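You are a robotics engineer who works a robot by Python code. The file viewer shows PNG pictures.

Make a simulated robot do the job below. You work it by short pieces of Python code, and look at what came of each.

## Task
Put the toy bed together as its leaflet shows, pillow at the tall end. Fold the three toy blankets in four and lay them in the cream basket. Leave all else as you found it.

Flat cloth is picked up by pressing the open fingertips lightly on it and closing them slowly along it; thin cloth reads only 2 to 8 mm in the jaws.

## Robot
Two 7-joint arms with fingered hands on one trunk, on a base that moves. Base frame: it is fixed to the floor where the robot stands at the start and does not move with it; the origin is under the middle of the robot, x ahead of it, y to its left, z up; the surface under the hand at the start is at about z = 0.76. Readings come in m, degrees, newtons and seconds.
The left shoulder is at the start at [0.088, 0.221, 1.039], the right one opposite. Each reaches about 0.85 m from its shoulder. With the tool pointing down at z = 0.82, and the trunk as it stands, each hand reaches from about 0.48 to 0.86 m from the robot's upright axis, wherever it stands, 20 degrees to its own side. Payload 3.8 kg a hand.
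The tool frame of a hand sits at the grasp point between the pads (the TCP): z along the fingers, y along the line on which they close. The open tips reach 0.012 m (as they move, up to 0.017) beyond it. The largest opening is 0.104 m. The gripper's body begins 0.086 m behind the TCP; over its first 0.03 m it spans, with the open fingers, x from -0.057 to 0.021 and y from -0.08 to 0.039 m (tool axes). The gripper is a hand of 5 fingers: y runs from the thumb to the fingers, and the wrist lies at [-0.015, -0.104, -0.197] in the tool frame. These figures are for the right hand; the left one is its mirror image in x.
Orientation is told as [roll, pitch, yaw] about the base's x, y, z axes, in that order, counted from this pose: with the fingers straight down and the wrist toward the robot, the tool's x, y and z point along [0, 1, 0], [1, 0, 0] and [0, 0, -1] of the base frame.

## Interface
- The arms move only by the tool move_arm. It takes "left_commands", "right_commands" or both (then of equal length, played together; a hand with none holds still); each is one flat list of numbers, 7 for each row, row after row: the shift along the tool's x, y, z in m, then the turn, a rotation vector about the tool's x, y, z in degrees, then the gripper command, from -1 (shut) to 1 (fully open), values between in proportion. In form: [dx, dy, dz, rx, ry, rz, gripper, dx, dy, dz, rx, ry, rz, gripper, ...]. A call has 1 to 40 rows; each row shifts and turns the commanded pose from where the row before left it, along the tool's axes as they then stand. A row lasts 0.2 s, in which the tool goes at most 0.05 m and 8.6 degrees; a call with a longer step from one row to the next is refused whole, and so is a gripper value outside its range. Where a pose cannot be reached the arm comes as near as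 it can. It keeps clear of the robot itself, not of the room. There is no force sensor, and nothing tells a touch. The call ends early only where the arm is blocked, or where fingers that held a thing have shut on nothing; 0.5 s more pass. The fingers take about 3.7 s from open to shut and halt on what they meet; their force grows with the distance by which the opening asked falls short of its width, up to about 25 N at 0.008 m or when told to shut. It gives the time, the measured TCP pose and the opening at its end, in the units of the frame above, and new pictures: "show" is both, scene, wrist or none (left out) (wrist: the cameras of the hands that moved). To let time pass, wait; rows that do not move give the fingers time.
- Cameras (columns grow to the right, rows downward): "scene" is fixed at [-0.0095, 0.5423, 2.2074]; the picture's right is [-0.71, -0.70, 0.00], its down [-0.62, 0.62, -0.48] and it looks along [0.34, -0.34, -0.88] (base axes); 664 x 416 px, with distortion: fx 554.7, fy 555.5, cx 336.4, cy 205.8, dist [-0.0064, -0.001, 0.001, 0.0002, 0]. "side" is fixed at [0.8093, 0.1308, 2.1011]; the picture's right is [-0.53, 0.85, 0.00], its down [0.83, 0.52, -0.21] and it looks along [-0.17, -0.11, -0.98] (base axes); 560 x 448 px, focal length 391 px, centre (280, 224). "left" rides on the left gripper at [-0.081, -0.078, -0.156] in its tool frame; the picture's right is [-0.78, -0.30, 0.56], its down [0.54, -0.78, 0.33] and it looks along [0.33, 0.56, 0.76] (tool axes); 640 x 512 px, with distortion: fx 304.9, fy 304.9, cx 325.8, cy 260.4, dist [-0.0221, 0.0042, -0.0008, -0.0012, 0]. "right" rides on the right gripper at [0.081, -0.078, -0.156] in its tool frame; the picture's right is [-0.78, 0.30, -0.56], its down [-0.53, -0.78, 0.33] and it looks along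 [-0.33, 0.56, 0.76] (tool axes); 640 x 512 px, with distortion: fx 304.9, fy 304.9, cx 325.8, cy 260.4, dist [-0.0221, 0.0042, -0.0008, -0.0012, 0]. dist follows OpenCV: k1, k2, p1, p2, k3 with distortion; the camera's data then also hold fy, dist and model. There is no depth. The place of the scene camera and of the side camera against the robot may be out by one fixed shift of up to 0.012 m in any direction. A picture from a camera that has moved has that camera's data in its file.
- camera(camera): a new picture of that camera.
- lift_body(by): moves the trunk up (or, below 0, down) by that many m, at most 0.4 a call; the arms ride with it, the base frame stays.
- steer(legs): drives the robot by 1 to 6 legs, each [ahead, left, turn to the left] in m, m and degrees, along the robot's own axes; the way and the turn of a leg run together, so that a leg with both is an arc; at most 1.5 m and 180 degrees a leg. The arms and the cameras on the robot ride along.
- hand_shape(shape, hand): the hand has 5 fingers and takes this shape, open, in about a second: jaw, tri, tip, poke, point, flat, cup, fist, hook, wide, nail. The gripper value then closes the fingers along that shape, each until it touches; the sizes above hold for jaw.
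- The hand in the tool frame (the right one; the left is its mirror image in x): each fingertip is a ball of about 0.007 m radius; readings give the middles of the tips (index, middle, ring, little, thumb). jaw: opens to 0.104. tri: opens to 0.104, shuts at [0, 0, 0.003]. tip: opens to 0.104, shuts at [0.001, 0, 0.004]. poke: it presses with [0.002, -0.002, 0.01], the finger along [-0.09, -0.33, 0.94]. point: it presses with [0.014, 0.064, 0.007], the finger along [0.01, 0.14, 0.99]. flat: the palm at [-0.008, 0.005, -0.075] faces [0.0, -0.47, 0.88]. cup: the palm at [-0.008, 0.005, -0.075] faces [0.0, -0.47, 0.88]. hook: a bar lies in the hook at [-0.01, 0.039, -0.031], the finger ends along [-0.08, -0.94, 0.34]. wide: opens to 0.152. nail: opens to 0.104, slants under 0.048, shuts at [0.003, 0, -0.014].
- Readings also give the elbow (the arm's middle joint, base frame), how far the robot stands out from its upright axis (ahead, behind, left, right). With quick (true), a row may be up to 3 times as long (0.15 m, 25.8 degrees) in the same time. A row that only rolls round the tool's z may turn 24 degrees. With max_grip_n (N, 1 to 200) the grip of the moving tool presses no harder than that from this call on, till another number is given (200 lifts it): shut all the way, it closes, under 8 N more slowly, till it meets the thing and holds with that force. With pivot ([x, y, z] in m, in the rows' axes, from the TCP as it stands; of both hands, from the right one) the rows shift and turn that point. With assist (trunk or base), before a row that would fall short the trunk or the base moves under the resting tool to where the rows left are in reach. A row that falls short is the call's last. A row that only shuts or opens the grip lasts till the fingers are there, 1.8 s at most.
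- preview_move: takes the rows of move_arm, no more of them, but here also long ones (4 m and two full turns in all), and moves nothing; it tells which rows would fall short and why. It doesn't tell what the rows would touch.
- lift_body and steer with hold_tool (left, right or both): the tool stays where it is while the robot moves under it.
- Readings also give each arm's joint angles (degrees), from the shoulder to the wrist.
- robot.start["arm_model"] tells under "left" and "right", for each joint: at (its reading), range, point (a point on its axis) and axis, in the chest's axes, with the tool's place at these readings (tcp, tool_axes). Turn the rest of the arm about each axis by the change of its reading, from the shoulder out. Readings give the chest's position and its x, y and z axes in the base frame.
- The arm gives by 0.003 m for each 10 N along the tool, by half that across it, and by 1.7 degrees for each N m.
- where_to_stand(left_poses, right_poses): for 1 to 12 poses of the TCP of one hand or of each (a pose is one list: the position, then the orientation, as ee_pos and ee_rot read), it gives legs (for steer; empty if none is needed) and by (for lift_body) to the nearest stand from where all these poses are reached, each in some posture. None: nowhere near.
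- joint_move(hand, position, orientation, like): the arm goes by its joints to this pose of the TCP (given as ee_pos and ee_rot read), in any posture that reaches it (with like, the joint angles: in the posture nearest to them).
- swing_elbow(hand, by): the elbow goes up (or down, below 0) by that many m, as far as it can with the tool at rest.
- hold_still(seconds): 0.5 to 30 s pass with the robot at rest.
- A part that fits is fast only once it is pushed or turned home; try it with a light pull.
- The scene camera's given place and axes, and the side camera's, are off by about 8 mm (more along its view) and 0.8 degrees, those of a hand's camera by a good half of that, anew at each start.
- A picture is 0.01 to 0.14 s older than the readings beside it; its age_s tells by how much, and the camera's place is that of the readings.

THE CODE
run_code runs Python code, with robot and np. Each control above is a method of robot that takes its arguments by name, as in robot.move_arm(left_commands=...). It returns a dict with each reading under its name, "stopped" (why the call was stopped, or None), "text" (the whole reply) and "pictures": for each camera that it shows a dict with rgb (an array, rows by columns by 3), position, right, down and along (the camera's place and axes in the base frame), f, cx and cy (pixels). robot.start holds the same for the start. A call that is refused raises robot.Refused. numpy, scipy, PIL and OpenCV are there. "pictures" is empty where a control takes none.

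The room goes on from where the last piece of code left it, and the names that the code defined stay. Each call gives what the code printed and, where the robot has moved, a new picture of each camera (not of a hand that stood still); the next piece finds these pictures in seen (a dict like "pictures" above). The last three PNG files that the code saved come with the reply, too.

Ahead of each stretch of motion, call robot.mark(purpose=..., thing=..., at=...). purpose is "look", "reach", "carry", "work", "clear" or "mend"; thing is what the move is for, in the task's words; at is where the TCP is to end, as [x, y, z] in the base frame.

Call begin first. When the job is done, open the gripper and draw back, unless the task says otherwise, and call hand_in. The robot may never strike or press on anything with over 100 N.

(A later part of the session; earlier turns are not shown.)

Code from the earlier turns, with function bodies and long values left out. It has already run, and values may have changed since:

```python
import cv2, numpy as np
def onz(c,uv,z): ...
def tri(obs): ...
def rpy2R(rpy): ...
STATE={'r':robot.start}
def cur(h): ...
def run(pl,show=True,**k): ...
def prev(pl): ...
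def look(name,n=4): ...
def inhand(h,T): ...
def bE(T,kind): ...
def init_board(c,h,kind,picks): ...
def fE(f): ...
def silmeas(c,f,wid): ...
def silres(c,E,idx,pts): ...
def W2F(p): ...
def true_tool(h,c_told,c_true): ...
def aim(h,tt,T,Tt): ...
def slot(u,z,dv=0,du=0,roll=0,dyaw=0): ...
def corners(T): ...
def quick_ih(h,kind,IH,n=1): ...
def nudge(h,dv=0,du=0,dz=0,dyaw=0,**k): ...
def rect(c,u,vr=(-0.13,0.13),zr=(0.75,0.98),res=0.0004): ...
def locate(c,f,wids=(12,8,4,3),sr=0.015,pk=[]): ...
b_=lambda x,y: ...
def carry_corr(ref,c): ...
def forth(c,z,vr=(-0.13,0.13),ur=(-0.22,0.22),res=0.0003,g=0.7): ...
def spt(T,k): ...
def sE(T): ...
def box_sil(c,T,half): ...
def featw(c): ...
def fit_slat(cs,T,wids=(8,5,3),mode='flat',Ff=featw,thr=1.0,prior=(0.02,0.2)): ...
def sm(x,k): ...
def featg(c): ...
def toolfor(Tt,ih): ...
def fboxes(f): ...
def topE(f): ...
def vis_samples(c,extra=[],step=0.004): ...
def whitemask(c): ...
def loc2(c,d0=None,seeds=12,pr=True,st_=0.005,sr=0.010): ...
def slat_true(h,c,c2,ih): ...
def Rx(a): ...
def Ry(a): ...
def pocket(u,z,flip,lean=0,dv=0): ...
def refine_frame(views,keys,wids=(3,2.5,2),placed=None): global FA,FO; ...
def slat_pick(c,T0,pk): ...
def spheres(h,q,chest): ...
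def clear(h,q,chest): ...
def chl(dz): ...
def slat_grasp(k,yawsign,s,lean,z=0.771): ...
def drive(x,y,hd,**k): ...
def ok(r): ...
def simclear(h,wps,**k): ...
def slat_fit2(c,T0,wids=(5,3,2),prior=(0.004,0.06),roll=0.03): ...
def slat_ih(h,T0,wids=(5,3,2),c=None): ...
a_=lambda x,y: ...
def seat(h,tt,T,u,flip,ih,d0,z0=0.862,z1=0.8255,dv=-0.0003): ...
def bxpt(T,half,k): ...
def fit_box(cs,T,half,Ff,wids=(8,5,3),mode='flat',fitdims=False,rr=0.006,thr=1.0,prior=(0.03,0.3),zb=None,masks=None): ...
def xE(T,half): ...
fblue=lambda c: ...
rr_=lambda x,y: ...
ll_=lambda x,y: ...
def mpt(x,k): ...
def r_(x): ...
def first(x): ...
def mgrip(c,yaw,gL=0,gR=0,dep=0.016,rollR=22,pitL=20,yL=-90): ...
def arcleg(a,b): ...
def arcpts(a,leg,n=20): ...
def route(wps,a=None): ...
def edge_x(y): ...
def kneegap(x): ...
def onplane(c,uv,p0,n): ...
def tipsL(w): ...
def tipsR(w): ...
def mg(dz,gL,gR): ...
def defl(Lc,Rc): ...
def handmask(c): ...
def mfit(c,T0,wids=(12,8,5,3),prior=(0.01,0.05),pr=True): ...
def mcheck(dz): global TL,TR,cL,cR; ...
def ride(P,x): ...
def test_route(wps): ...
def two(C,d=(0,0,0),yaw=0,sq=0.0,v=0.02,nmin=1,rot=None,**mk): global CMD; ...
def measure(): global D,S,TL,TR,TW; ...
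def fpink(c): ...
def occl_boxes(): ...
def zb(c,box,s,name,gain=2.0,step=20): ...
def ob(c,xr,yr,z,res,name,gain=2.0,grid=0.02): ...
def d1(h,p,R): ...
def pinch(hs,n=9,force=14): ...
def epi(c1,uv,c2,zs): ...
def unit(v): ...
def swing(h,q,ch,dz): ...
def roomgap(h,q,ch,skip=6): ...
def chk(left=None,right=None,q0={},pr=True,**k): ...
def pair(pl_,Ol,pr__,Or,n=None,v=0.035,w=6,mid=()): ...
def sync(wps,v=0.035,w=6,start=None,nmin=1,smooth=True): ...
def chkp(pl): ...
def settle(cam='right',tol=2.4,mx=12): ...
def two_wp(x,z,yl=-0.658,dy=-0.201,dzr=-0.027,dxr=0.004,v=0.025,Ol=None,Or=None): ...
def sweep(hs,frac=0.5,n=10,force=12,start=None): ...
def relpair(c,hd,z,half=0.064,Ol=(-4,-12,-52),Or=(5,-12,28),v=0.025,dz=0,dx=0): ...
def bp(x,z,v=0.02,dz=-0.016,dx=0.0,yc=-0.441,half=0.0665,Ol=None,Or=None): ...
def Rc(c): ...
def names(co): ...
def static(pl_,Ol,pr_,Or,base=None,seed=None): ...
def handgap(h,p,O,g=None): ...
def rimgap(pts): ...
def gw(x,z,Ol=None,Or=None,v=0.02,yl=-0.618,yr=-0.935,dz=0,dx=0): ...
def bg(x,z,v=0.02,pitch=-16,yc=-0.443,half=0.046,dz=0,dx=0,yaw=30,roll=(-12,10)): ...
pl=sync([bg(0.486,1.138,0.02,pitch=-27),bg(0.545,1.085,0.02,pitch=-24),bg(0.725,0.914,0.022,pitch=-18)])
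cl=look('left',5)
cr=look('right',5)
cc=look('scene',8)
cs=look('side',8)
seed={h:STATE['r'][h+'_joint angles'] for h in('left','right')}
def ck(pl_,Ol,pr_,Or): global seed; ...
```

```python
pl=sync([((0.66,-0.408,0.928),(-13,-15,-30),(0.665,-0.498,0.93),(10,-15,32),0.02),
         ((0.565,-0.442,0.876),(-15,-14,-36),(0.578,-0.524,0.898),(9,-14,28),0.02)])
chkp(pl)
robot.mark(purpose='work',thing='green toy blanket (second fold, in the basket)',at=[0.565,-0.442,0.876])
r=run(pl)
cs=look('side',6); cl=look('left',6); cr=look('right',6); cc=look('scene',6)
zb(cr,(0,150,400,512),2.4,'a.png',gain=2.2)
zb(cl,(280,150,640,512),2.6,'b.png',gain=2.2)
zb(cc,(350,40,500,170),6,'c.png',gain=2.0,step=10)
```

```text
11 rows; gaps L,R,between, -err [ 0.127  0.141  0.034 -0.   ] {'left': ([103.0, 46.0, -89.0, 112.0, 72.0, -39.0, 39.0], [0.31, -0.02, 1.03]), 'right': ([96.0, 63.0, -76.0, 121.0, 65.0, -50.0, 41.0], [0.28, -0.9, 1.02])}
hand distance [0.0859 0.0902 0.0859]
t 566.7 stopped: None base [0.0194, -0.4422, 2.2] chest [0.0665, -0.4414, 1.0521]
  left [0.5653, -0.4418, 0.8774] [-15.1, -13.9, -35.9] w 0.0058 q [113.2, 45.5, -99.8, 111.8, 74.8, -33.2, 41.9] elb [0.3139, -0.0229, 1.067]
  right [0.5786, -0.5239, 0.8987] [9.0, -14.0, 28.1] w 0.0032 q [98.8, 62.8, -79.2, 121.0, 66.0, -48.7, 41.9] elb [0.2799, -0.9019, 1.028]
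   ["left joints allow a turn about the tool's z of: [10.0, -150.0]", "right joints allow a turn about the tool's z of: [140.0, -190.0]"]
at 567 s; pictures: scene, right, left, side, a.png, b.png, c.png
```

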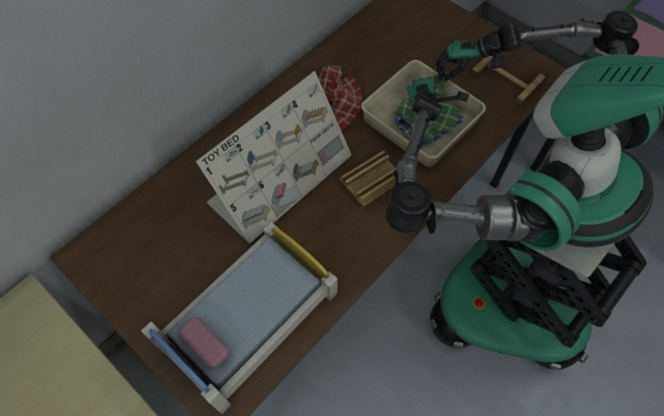

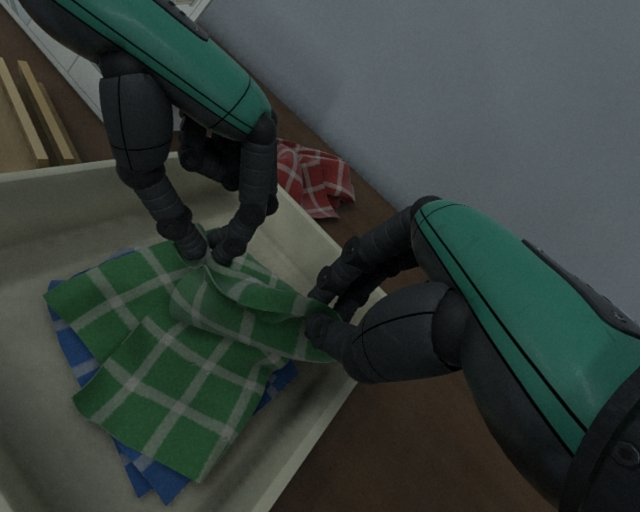

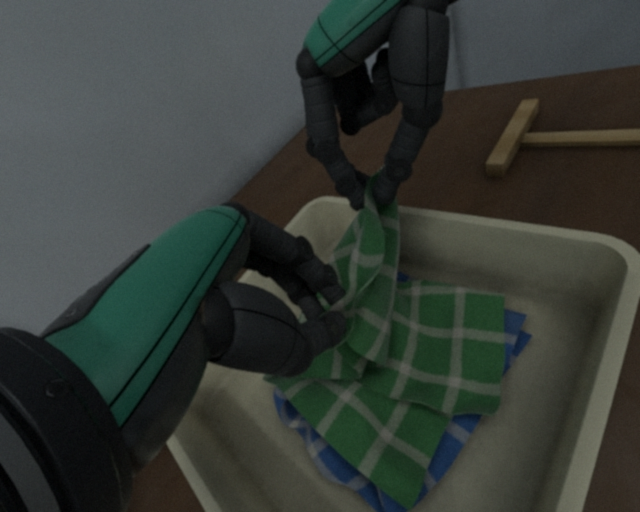

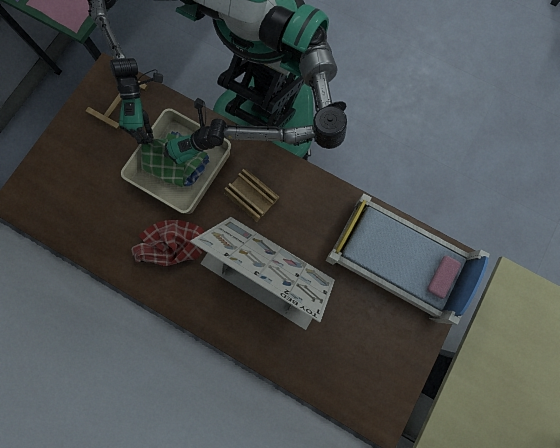

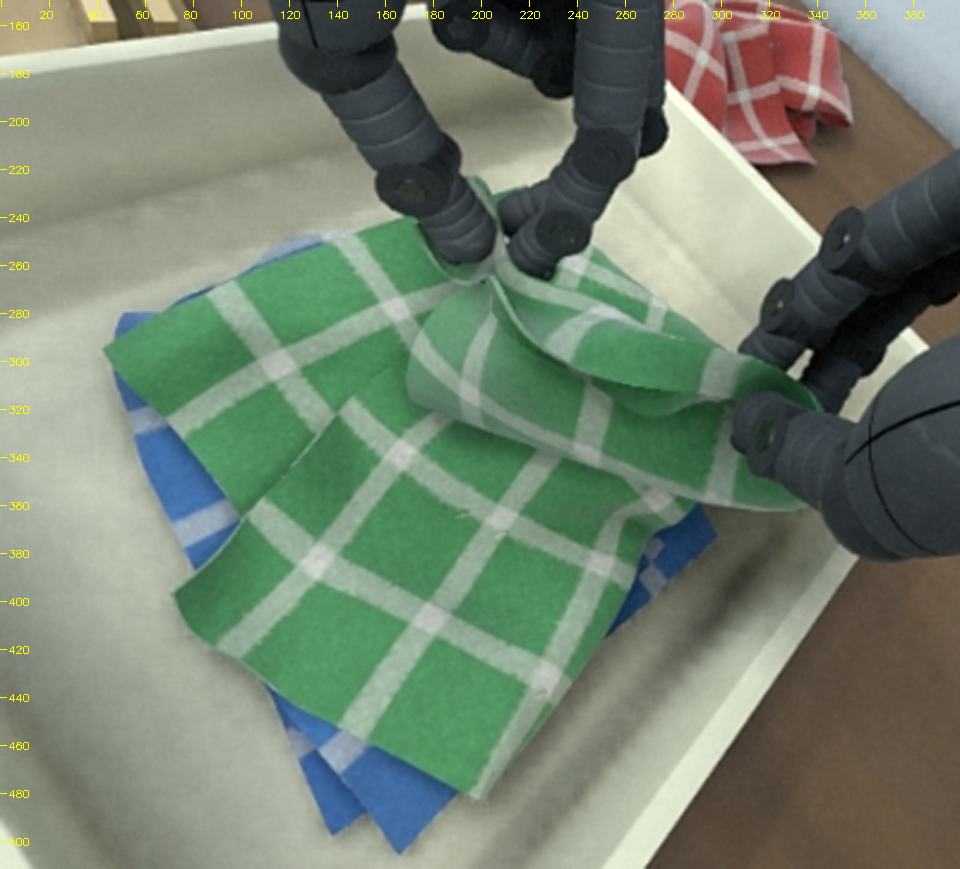

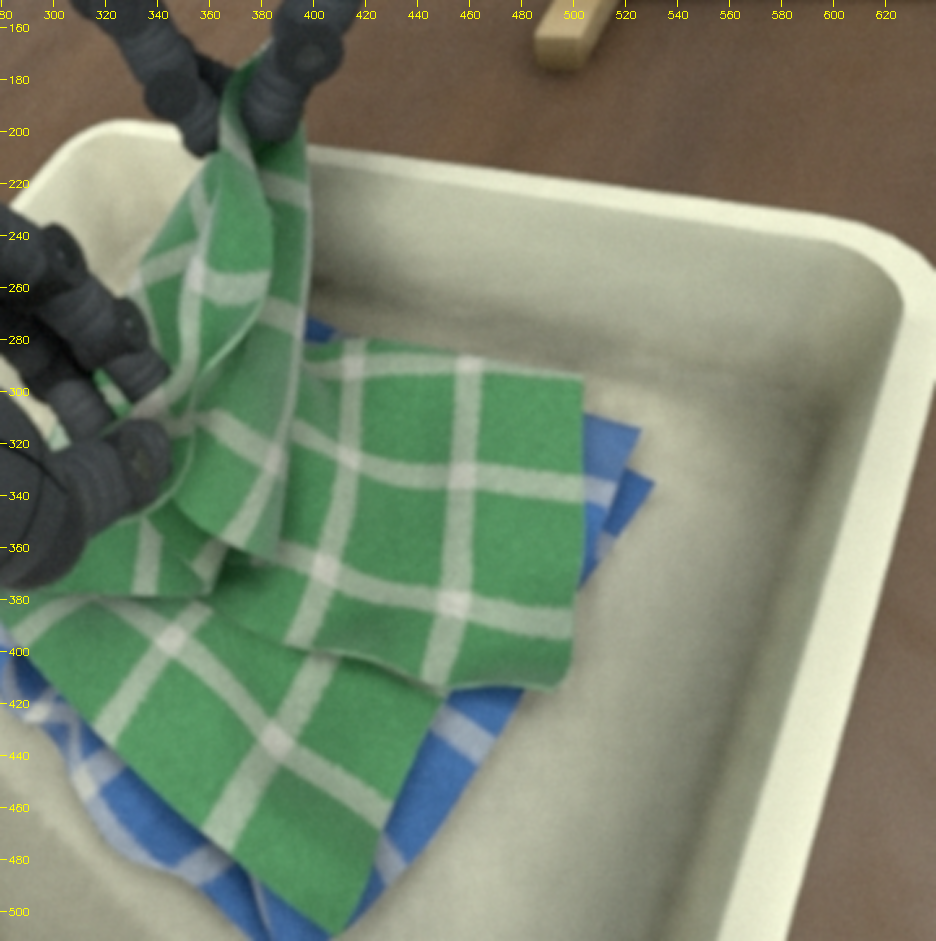

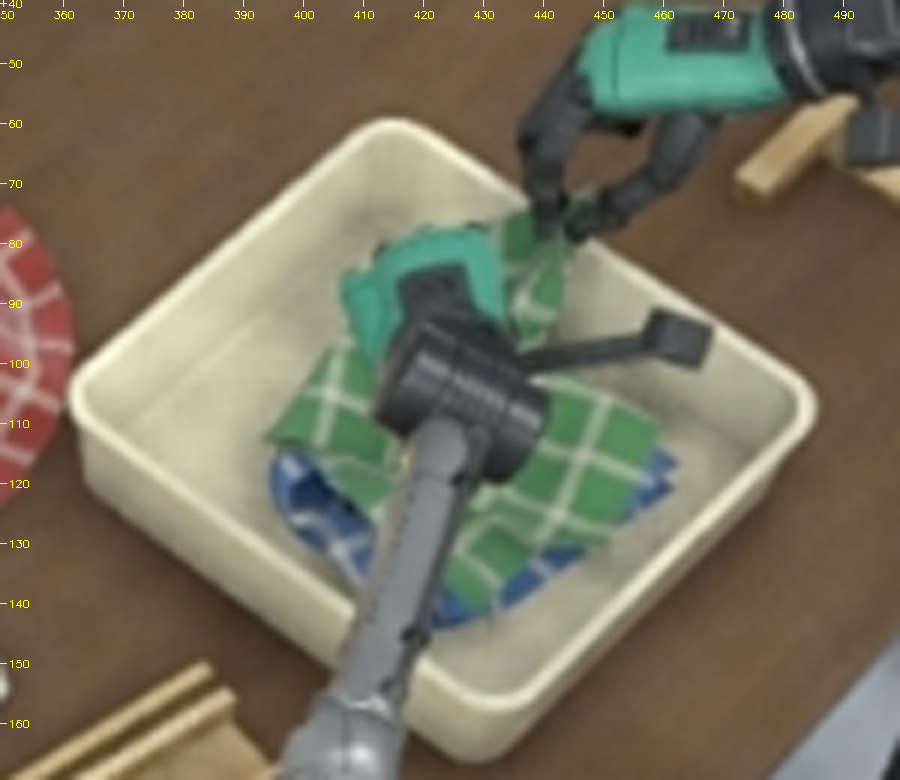

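```python
for n,a,b in[('N11',(132,383),(454,381)),('N21',(167,339),(405,368)),('N12',(178,408),(458,332)),('N22',(208,365),(414,326)),('N13',(228,432),(460,290)),('F11',(115,301),(385,434)),('F21',(166,278),(346,395)),('Ncorner',(73,398),(493,413)),('Fcorner',(43,295),(409,508)),('crease',(200,481),(503,294)),('blue c',(166,505),(526,315)),('blue c2',(138,497),(531,335)),('Nedge1',(104,359),(447,415)),('Nedge2',(146,316),(393,397))]:
    p,e=tri([(cr,a),(cl,b)]); print(n,p.round(4),e)
p,Rm=cur('left'); print('tips',(np.array(STATE['r']['left_fingertips'])@Rm.T+p).round(4)[[0,1,4]])
print('thumb seen',tri([(cr,(193,246)),(cl,(334,326))]))
```

```text
N11 [ 0.507  -0.4629  0.7796] [[1.5, -1.3], [1.6, 0.8]]
N21 [ 0.5395 -0.4506  0.7902] [[0.7, -0.6], [0.8, 0.4]]
N12 [ 0.5199 -0.4982  0.7844] [[1.6, -1.6], [1.8, 0.7]]
N22 [ 0.5527 -0.486   0.7876] [[0.5, -0.5], [0.6, 0.3]]
N13 [ 0.5361 -0.5354  0.7841] [[0.9, -1.1], [1.1, 0.4]]
F11 [ 0.5261 -0.4033  0.7921] [[1.3, -0.9], [1.5, 0.9]]
F21 [ 0.5626 -0.4077  0.8026] [[-0.1, 0.1], [-0.1, -0.1]]
Ncorner [ 0.4752 -0.4537  0.791 ] [[2.1, -1.5], [2.1, 1.0]]
Fcorner [ 0.4915 -0.379   0.7954] [[2.0, -1.1], [2.0, 1.5]]
crease [ 0.505  -0.5462  0.7817] [[1.3, -1.5], [1.4, 0.4]]
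blue c [ 0.4857 -0.5423  0.7679] [[2.2, -2.5], [2.3, 0.7]]
blue c2 [ 0.4767 -0.5262  0.7695] [[2.6, -2.7], [2.7, 0.8]]
Nedge1 [ 0.5003 -0.4383  0.7841] [[0.7, -0.5], [0.8, 0.4]]
Nedge2 [ 0.5355 -0.4269  0.7935] [[-0.2, 0.2], [-0.2, -0.2]]
tips [[ 0.5674 -0.4555  0.8792]
 [ 0.5773 -0.4407  0.8747]
 [ 0.5603 -0.4407  0.876 ]]
thumb seen (array([ 0.55529771, -0.43161221,  0.8765547 ]), [[-0.7, 0.7], [-0.9, -0.5]])
at 567 s; pictures: none, as the robot has not moved
```

```python
seed={h:STATE['r'][h+'_joint angles'] for h in('left','right')}
ft=np.array(STATE['r']['left_fingertips'])[[0,1,4]]
for Ol in[(-3,-30,-55),(-3,-30,-65),(0,-34,-65),(-5,-25,-60),(-3,-30,-75)]:
    Rm=rpy2R(list(Ol)); t=ft@Rm.T; print(Ol,t.round(4).tolist())
    for th,pr_ in[((0.508,-0.456,0.785),(0.535,-0.53,0.85)),((0.52,-0.402,0.795),(0.522,-0.50,0.815))]:
        ck(np.array(th)-t[2],list(Ol),pr_,[9,-14,28])
```

```text
(-3, -30, -55) [[-0.0022, -0.0136, 0.0027], [0.0121, -0.002, 0.0014], [-0.0038, 0.0021, -0.003]]
gapL 0.012 gapR 0.107 between 0.049 (np.int64(-2), np.int64(-2)) [0. 0.] [ 89.  52. -96. 120.  30. -16.  47.] [ 93.  69. -82. 130.  55. -45.  49.]
    rim 0.014 0.045 dist 0.098
gapL 0.023 gapR 0.070 between 0.043 (np.int64(-2), np.int64(-2)) [0. 0.] [ 100.   59. -106.  120.   51.   -7.   29.] [ 88.  64. -85. 131.  42. -46.  58.]
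    rim 0.012 0.03 dist 0.097
(-3, -30, -65) [[-0.0045, -0.013, 0.0027], [0.0115, -0.004, 0.0014], [-0.0034, 0.0028, -0.003]]
gapL 0.012 gapR 0.107 between 0.049 (np.int64(-2), np.int64(-2)) [0. 0.] [ 112.   46. -121.  114.   67.    3.   18.] [ 93.  69. -82. 130.  55. -45.  49.]
    rim 0.024 0.045 dist 0.097
gapL 0.024 gapR 0.070 between 0.042 (np.int64(-2), np.int64(-2)) [0. 0.] [ 86.  59. -89. 113. 118. -18. -45.] [ 88.  64. -85. 131.  42. -46.  58.]
    rim 0.006 0.03 dist 0.097
(0, -34, -65) [[-0.0043, -0.013, 0.003], [0.0115, -0.0036, 0.0024], [-0.0033, 0.0025, -0.0033]]
gapL 0.004 gapR 0.107 between 0.051 (np.int64(-2), np.int64(-2)) [0. 0.] [  96.   51. -105.  116.   46.   -2.   28.] [ 93.  69. -82. 130.  55. -45.  49.]
    rim 0.02 0.045 dist 0.097
gapL 0.017 gapR 0.070 between 0.044 (np.int64(-2), np.int64(-2)) [0. 0.] [ 121.   52. -133.  115.   61.   14.   23.] [ 88.  64. -85. 131.  42. -46.  58.]
    rim 0.005 0.03 dist 0.097
(-5, -25, -60) [[-0.0034, -0.0134, 0.0021], [0.0119, -0.0033, 0.0004], [-0.0038, 0.0027, -0.0026]]
gapL 0.023 gapR 0.107 between 0.047 (np.int64(-2), np.int64(-2)) [0. 0.] [ 104.   48. -109.  116.   65.  -11.   21.] [ 93.  69. -82. 130.  55. -45.  49.]
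    rim 0.022 0.045 dist 0.098
gapL 0.033 gapR 0.070 between 0.040 (np.int64(-2), np.int64(-2)) [0. 0.] [ 101.   57. -104.  115.  105.  -14.  -22.] [ 88.  64. -85. 131.  42. -46.  58.]
    rim 0.012 0.03 dist 0.097
(-3, -30, -75) [[-0.0067, -0.012, 0.0027], [0.0107, -0.006, 0.0014], [-0.0029, 0.0033, -0.003]]
gapL 0.012 gapR 0.107 between 0.049 (np.int64(-2), np.int64(-2)) [0. 0.] [ 81.  48. -84. 107. 120. -25. -51.] [ 93.  69. -82. 130.  55. -45.  49.]
    rim 0.031 0.045 dist 0.097
gapL 0.025 gapR 0.070 between 0.041 (np.int64(-2), np.int64(-2)) [0. 0.] [ 79.  55. -79. 106. 128. -32. -61.] [ 88.  64. -85. 131.  42. -46.  58.]
    rim 0.002 0.03 dist 0.096
at 567 s; pictures: none, as the robot has not moved
```

```python
OlP=(-3,-29,-58)
pl=sync([((0.522,-0.457,0.828),(-8,-24,-52),(0.547,-0.53,0.865),(9,-14,28),0.018),
         ((0.512,-0.459,0.7885),OlP,(0.535,-0.528,0.838),(9,-14,28),0.01)],w=4)
chkp(pl); print(prev(pl))
print(min(rimgap(handgap('left',a[0],a[1])) for a in pl['left']),min(rimgap(handgap('right',a[0],a[1])) for a in pl['right']))
robot.mark(purpose='work',thing='green toy blanket (smooth the skewed corner while folding)',at=[0.512,-0.459,0.7885])
r=run(pl)
cs=look('side',6); cl=look('left',6); cr=look('right',6); cc=look('scene',6)
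zb(cr,(0,150,400,512),2.4,'a.png',gain=2.2)
zb(cl,(240,100,640,512),2.3,'b.png',gain=2.2)
zb(cs,(110,100,240,220),7,'c.png',gain=1.7,step=10)
```

```text
10 rows; gaps L,R,between, -err [ 0.015  0.094  0.033 -0.   ] {'left': ([87.0, 51.0, -94.0, 118.0, 48.0, -15.0, 28.0], [0.28, -0.0, 0.98]), 'right': ([88.0, 69.0, -80.0, 130.0, 52.0, -45.0, 50.0], [0.25, -0.92, 1.01])}
hand distance [0.0848 0.088  0.088 ]
10 rows: ['every row is in reach']
True
0.017263712410079225 0.033403151084089
t 569.8 stopped: None base [0.0195, -0.4422, 2.2] chest [0.0658, -0.4415, 1.0531]
  left [0.5126, -0.4591, 0.7907] [-2.7, -29.3, -57.9] w 0.0058 q [92.3, 51.1, -98.9, 118.6, 40.7, -13.2, 37.4] elb [0.2879, -0.0031, 0.9909]
  right [0.5336, -0.5271, 0.8358] [9.1, -13.8, 27.7] w 0.0036 q [90.0, 68.4, -82.2, 130.2, 51.4, -44.3, 51.0] elb [0.252, -0.9169, 1.011]
   ["left joints allow a turn about the tool's z of: [210.0, -150.0]", "right joints allow a turn about the tool's z of: [130.0, -210.0]"]
at 570 s; pictures: scene, right, left, side, a.png, b.png, c.png
```

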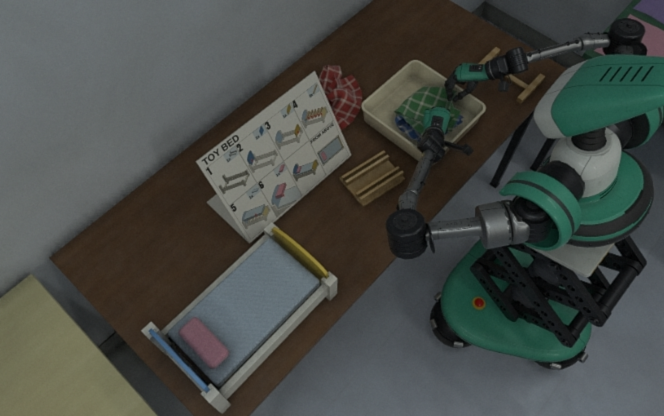

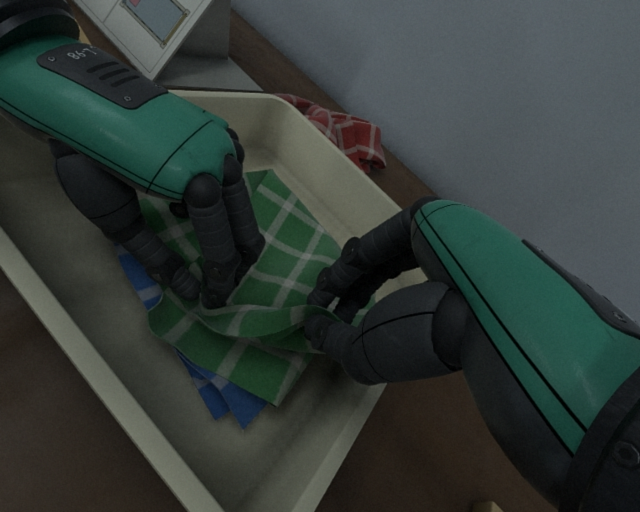

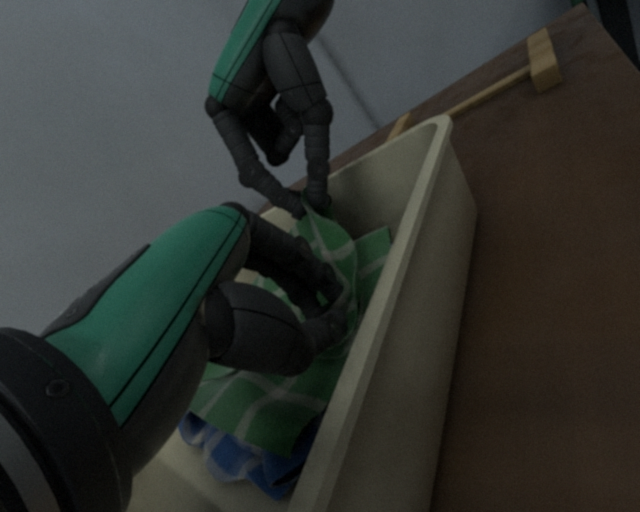

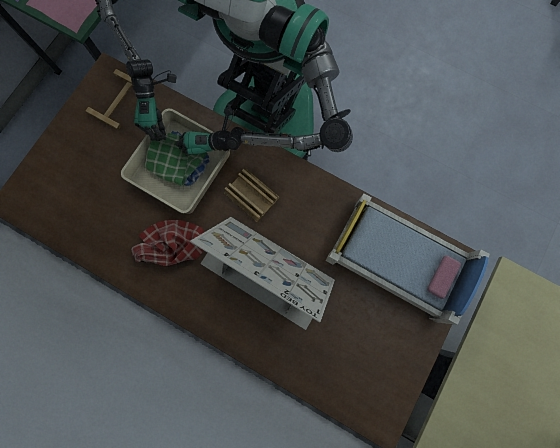

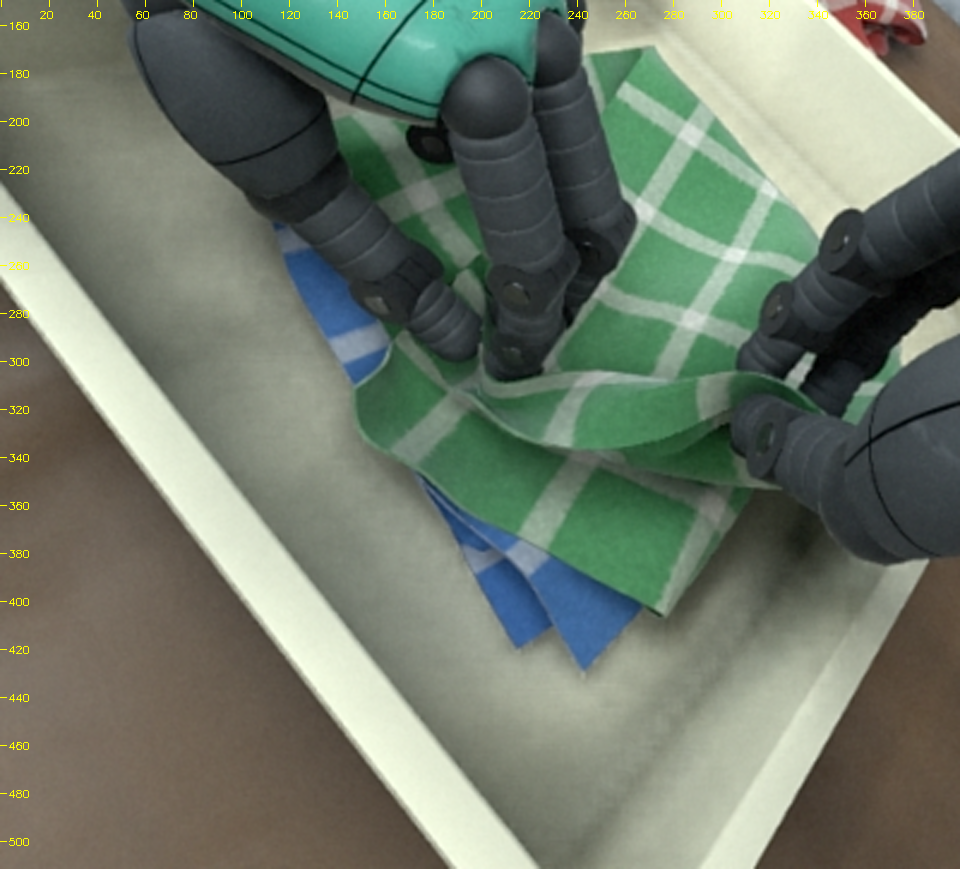

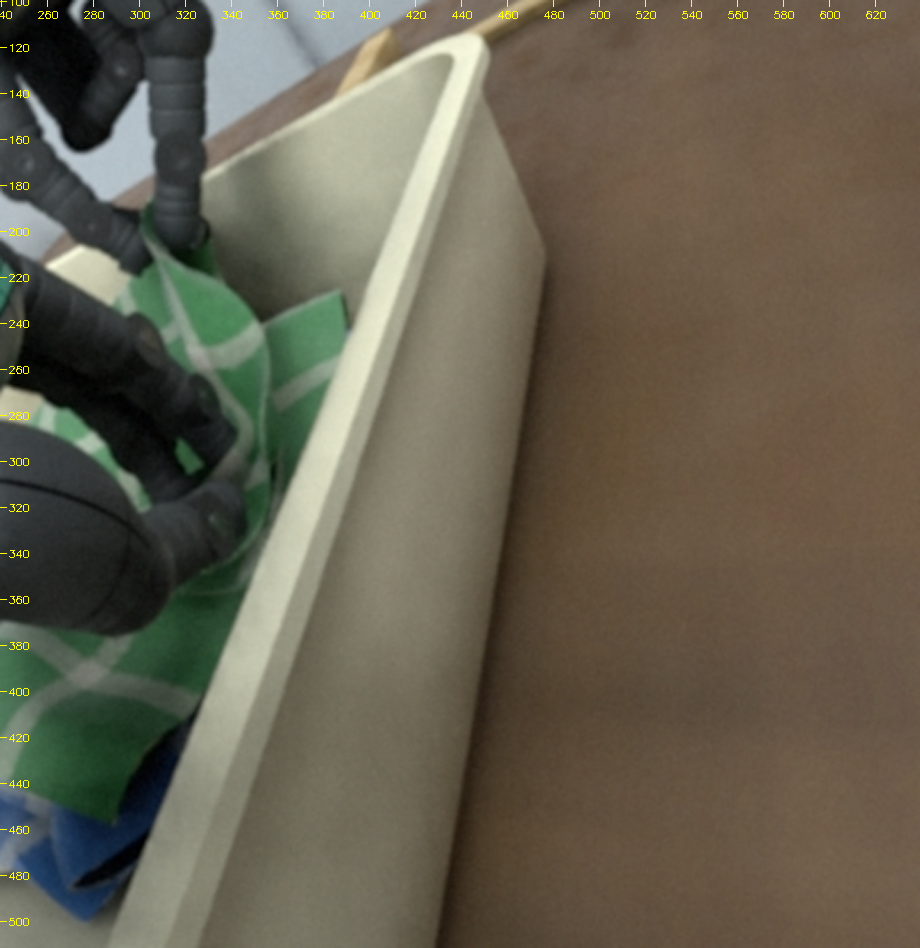

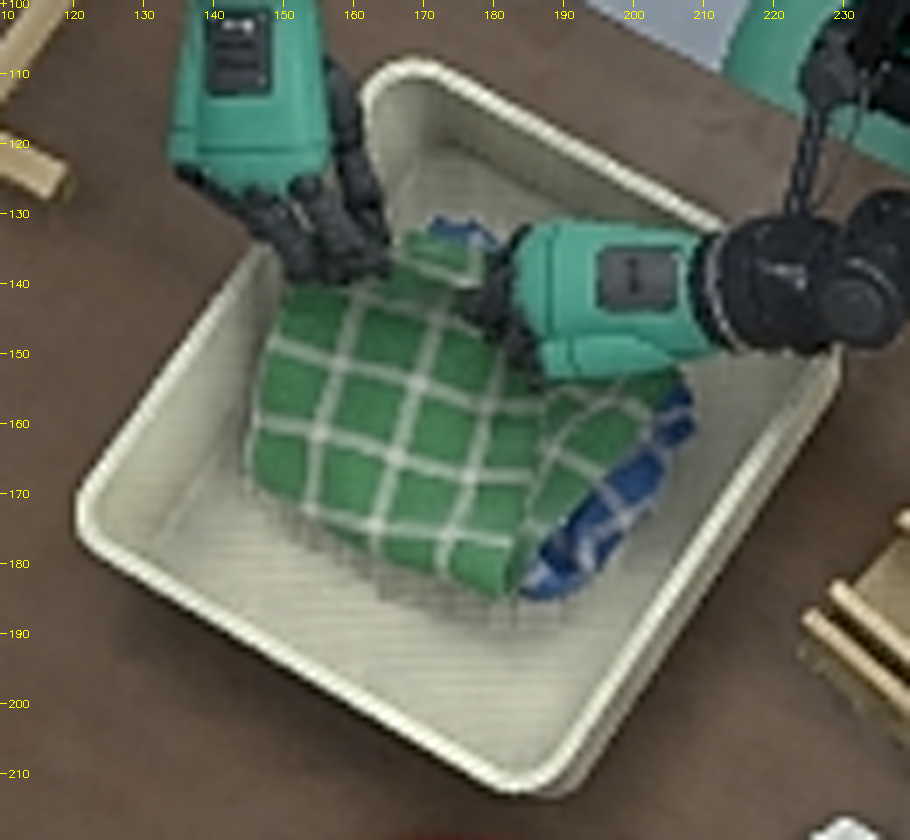

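```python
cr_a=cr
pl=sync([((0.518,-0.432,0.7915),OlP,(0.53,-0.513,0.828),(9,-14,28),0.008)],w=4)
chkp(pl)
robot.mark(purpose='work',thing='green toy blanket (smooth the skewed corner while folding)',at=[0.524,-0.408,0.797])
r=run(pl)
cs=look('side',6); cl=look('left',6); cr=look('right',6); cc=look('scene',6)
zb(cr,(0,150,400,512),2.4,'a.png',gain=2.2)
zb(cc,(350,40,500,170),6,'b.png',gain=2.0,step=10)
zb(cs,(110,100,240,220),7,'c.png',gain=1.7,step=10)
```

```text
5 rows; gaps L,R,between, -err [ 0.017  0.083  0.035 -0.   ] {'left': ([99.0, 54.0, -106.0, 118.0, 52.0, -8.0, 28.0], [0.28, 0.01, 1.01]), 'right': ([87.0, 66.0, -81.0, 130.0, 47.0, -46.0, 53.0], [0.26, -0.91, 1.0])}
hand distance [0.0843 0.0897 0.0897]
t 571.3 stopped: None base [0.0194, -0.4422, 2.2] chest [0.0658, -0.4416, 1.0531]
  left [0.5182, -0.4328, 0.7909] [-3.2, -28.9, -58.2] w 0.0054 q [101.7, 53.7, -108.7, 117.9, 48.6, -6.9, 33.1] elb [0.282, 0.006, 1.0199]
  right [0.53, -0.5127, 0.828] [9.1, -13.8, 27.8] w 0.0036 q [88.7, 65.8, -82.3, 130.4, 47.5, -45.6, 54.2] elb [0.2618, -0.9099, 1.004]
   ["left joints allow a turn about the tool's z of: [290.0, -160.0]", "right joints allow a turn about the tool's z of: [120.0, -210.0]"]
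at 571 s; pictures: scene, right, left, side, a.png, b.png, c.png
```

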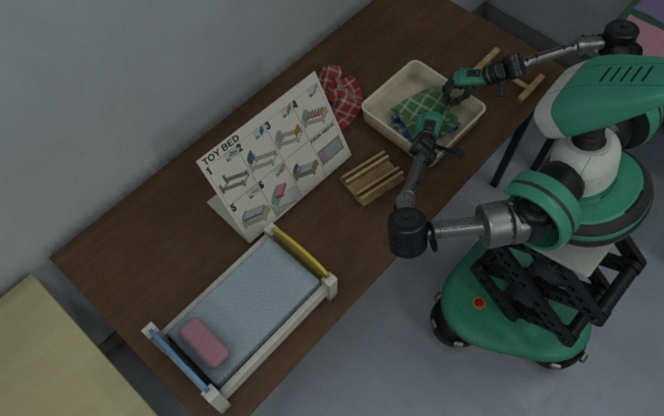

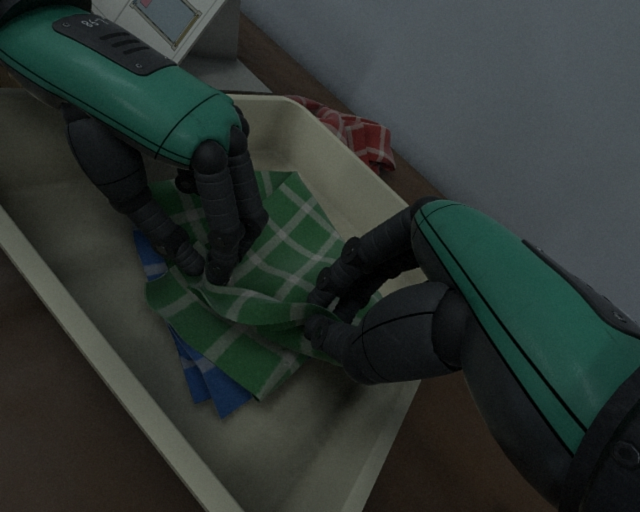

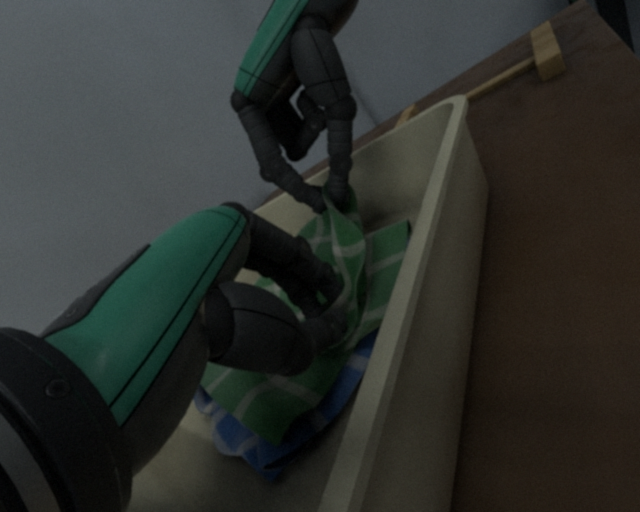

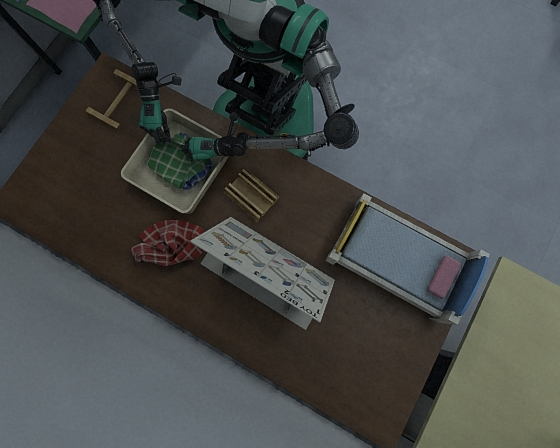

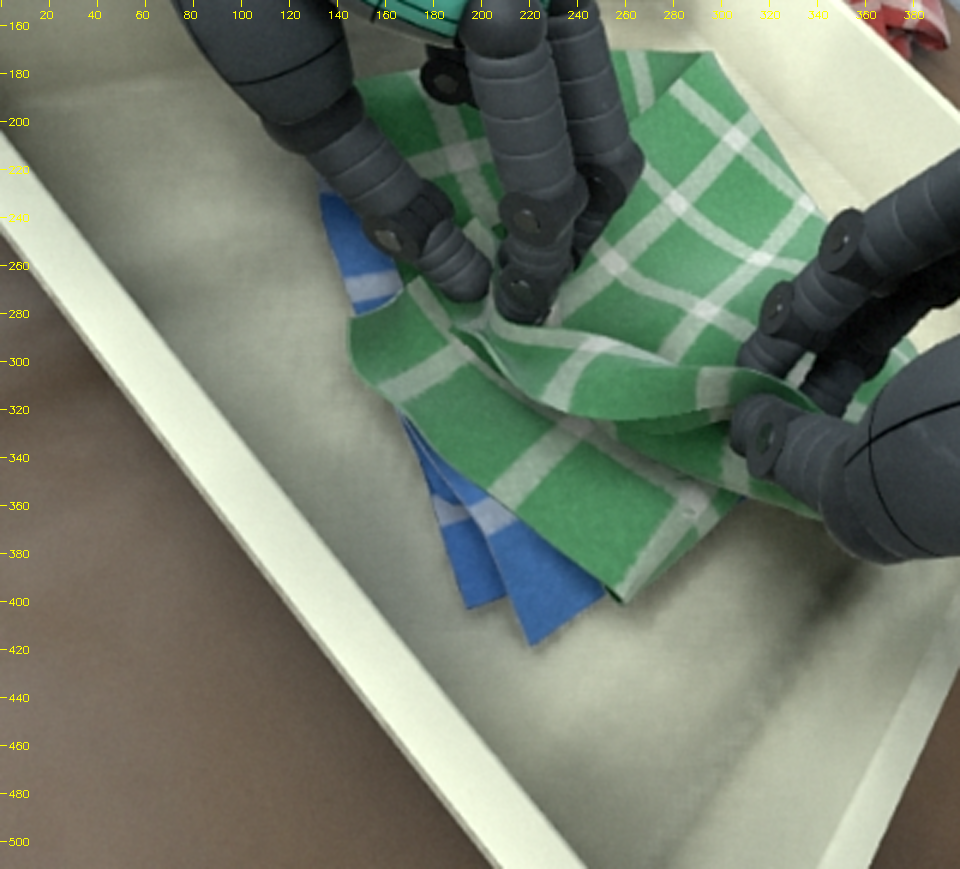

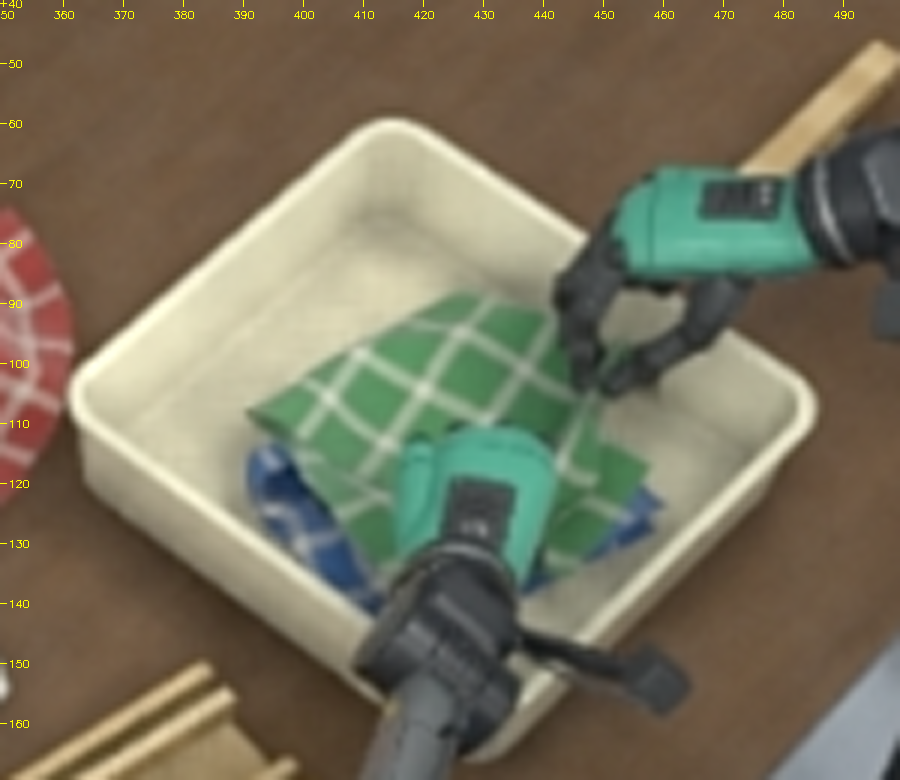

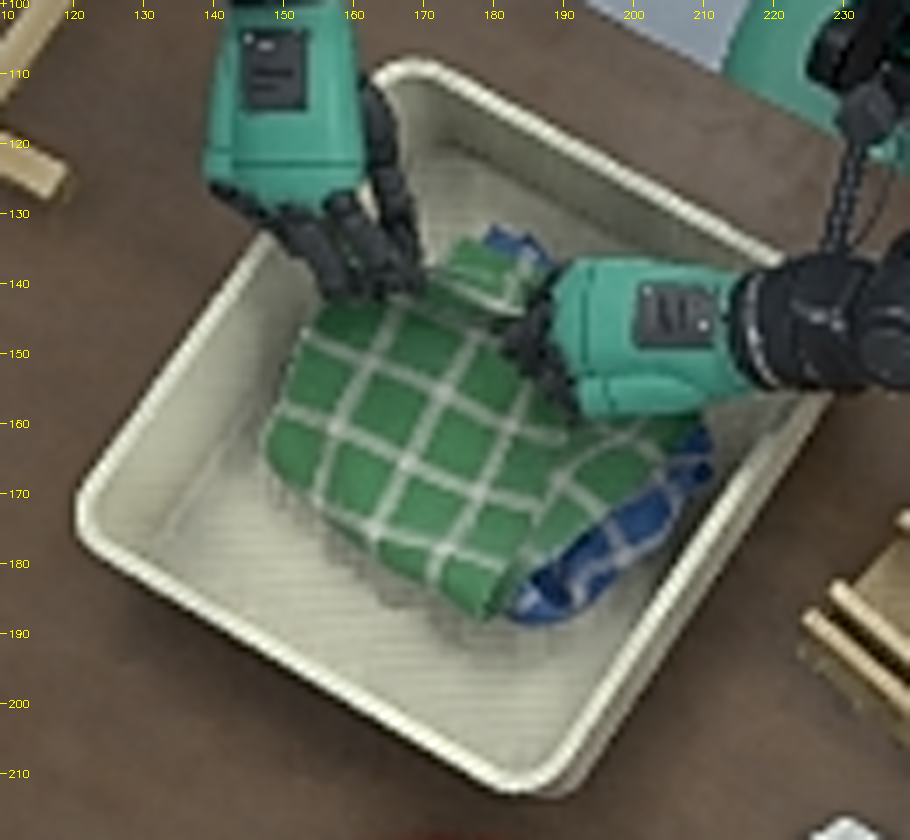

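```python
pl=sync([((0.521,-0.461,0.7912),OlP,(0.541,-0.531,0.834),(9,-14,28),0.009)],w=4)
chkp(pl)
robot.mark(purpose='mend',thing='stack of toy blankets (slide back to the middle of the basket)',at=[0.521,-0.461,0.791])
r=run(pl,show=False)
pl=sync([((0.523,-0.459,0.806),(-4,-27,-55),(0.541,-0.531,0.84),(9,-14,28),0.012),
         ((0.535,-0.412,0.826),(-12,-14,-34),(0.54,-0.502,0.828),(10,-14,30),0.015)],w=5)
chkp(pl)
robot.mark(purpose='work',thing='green toy blanket (second fold, in the basket)',at=[0.535,-0.412,0.826])
r=run(pl)
cs=look('side',6); cl=look('left',6); cr=look('right',6); cc=look('scene',6)
zb(cr,(0,150,400,512),2.4,'a.png',gain=2.2)
zb(cl,(240,130,640,512),2.3,'b.png',gain=2.2)
ob(cs,(0.42,0.76),(-0.60,-0.29),0.79,0.0004,'c.png',gain=1.7)
```

```text
5 rows; gaps L,R,between, -err [ 0.018  0.084  0.035 -0.   ] {'left': ([92.0, 50.0, -98.0, 116.0, 47.0, -13.0, 31.0], [0.29, -0.01, 0.99]), 'right': ([88.0, 68.0, -80.0, 129.0, 52.0, -44.0, 49.0], [0.25, -0.92, 1.01])}
hand distance [0.0845 0.0889 0.0845]
7 rows; gaps L,R,between, -err [ 0.018  0.083  0.027 -0.   ] {'left': ([95.0, 53.0, -89.0, 121.0, 56.0, -39.0, 47.0], [0.28, 0.0, 1.01]), 'right': ([87.0, 63.0, -80.0, 127.0, 51.0, -44.0, 49.0], [0.27, -0.9, 1.0])}
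hand distance [0.0799 0.0902 0.0902]
t 574.6 stopped: None base [0.0194, -0.4422, 2.2] chest [0.066, -0.4416, 1.0528]
  left [0.5342, -0.4122, 0.8237] [-11.7, -13.7, -34.3] w 0.0054 q [101.7, 52.8, -96.1, 121.0, 55.7, -36.5, 50.1] elb [0.2879, 0.003, 1.026]
  right [0.541, -0.5017, 0.8297] [9.6, -14.0, 30.1] w 0.0036 q [91.2, 63.3, -84.1, 126.8, 51.1, -43.4, 50.8] elb [0.274, -0.903, 1.006]
   ["left joints allow a turn about the tool's z of: [10.0, -140.0]", "right joints allow a turn about the tool's z of: [130.0, -20.0]"]
at 575 s; pictures: scene, right, left, side, a.png, b.png, c.png
```

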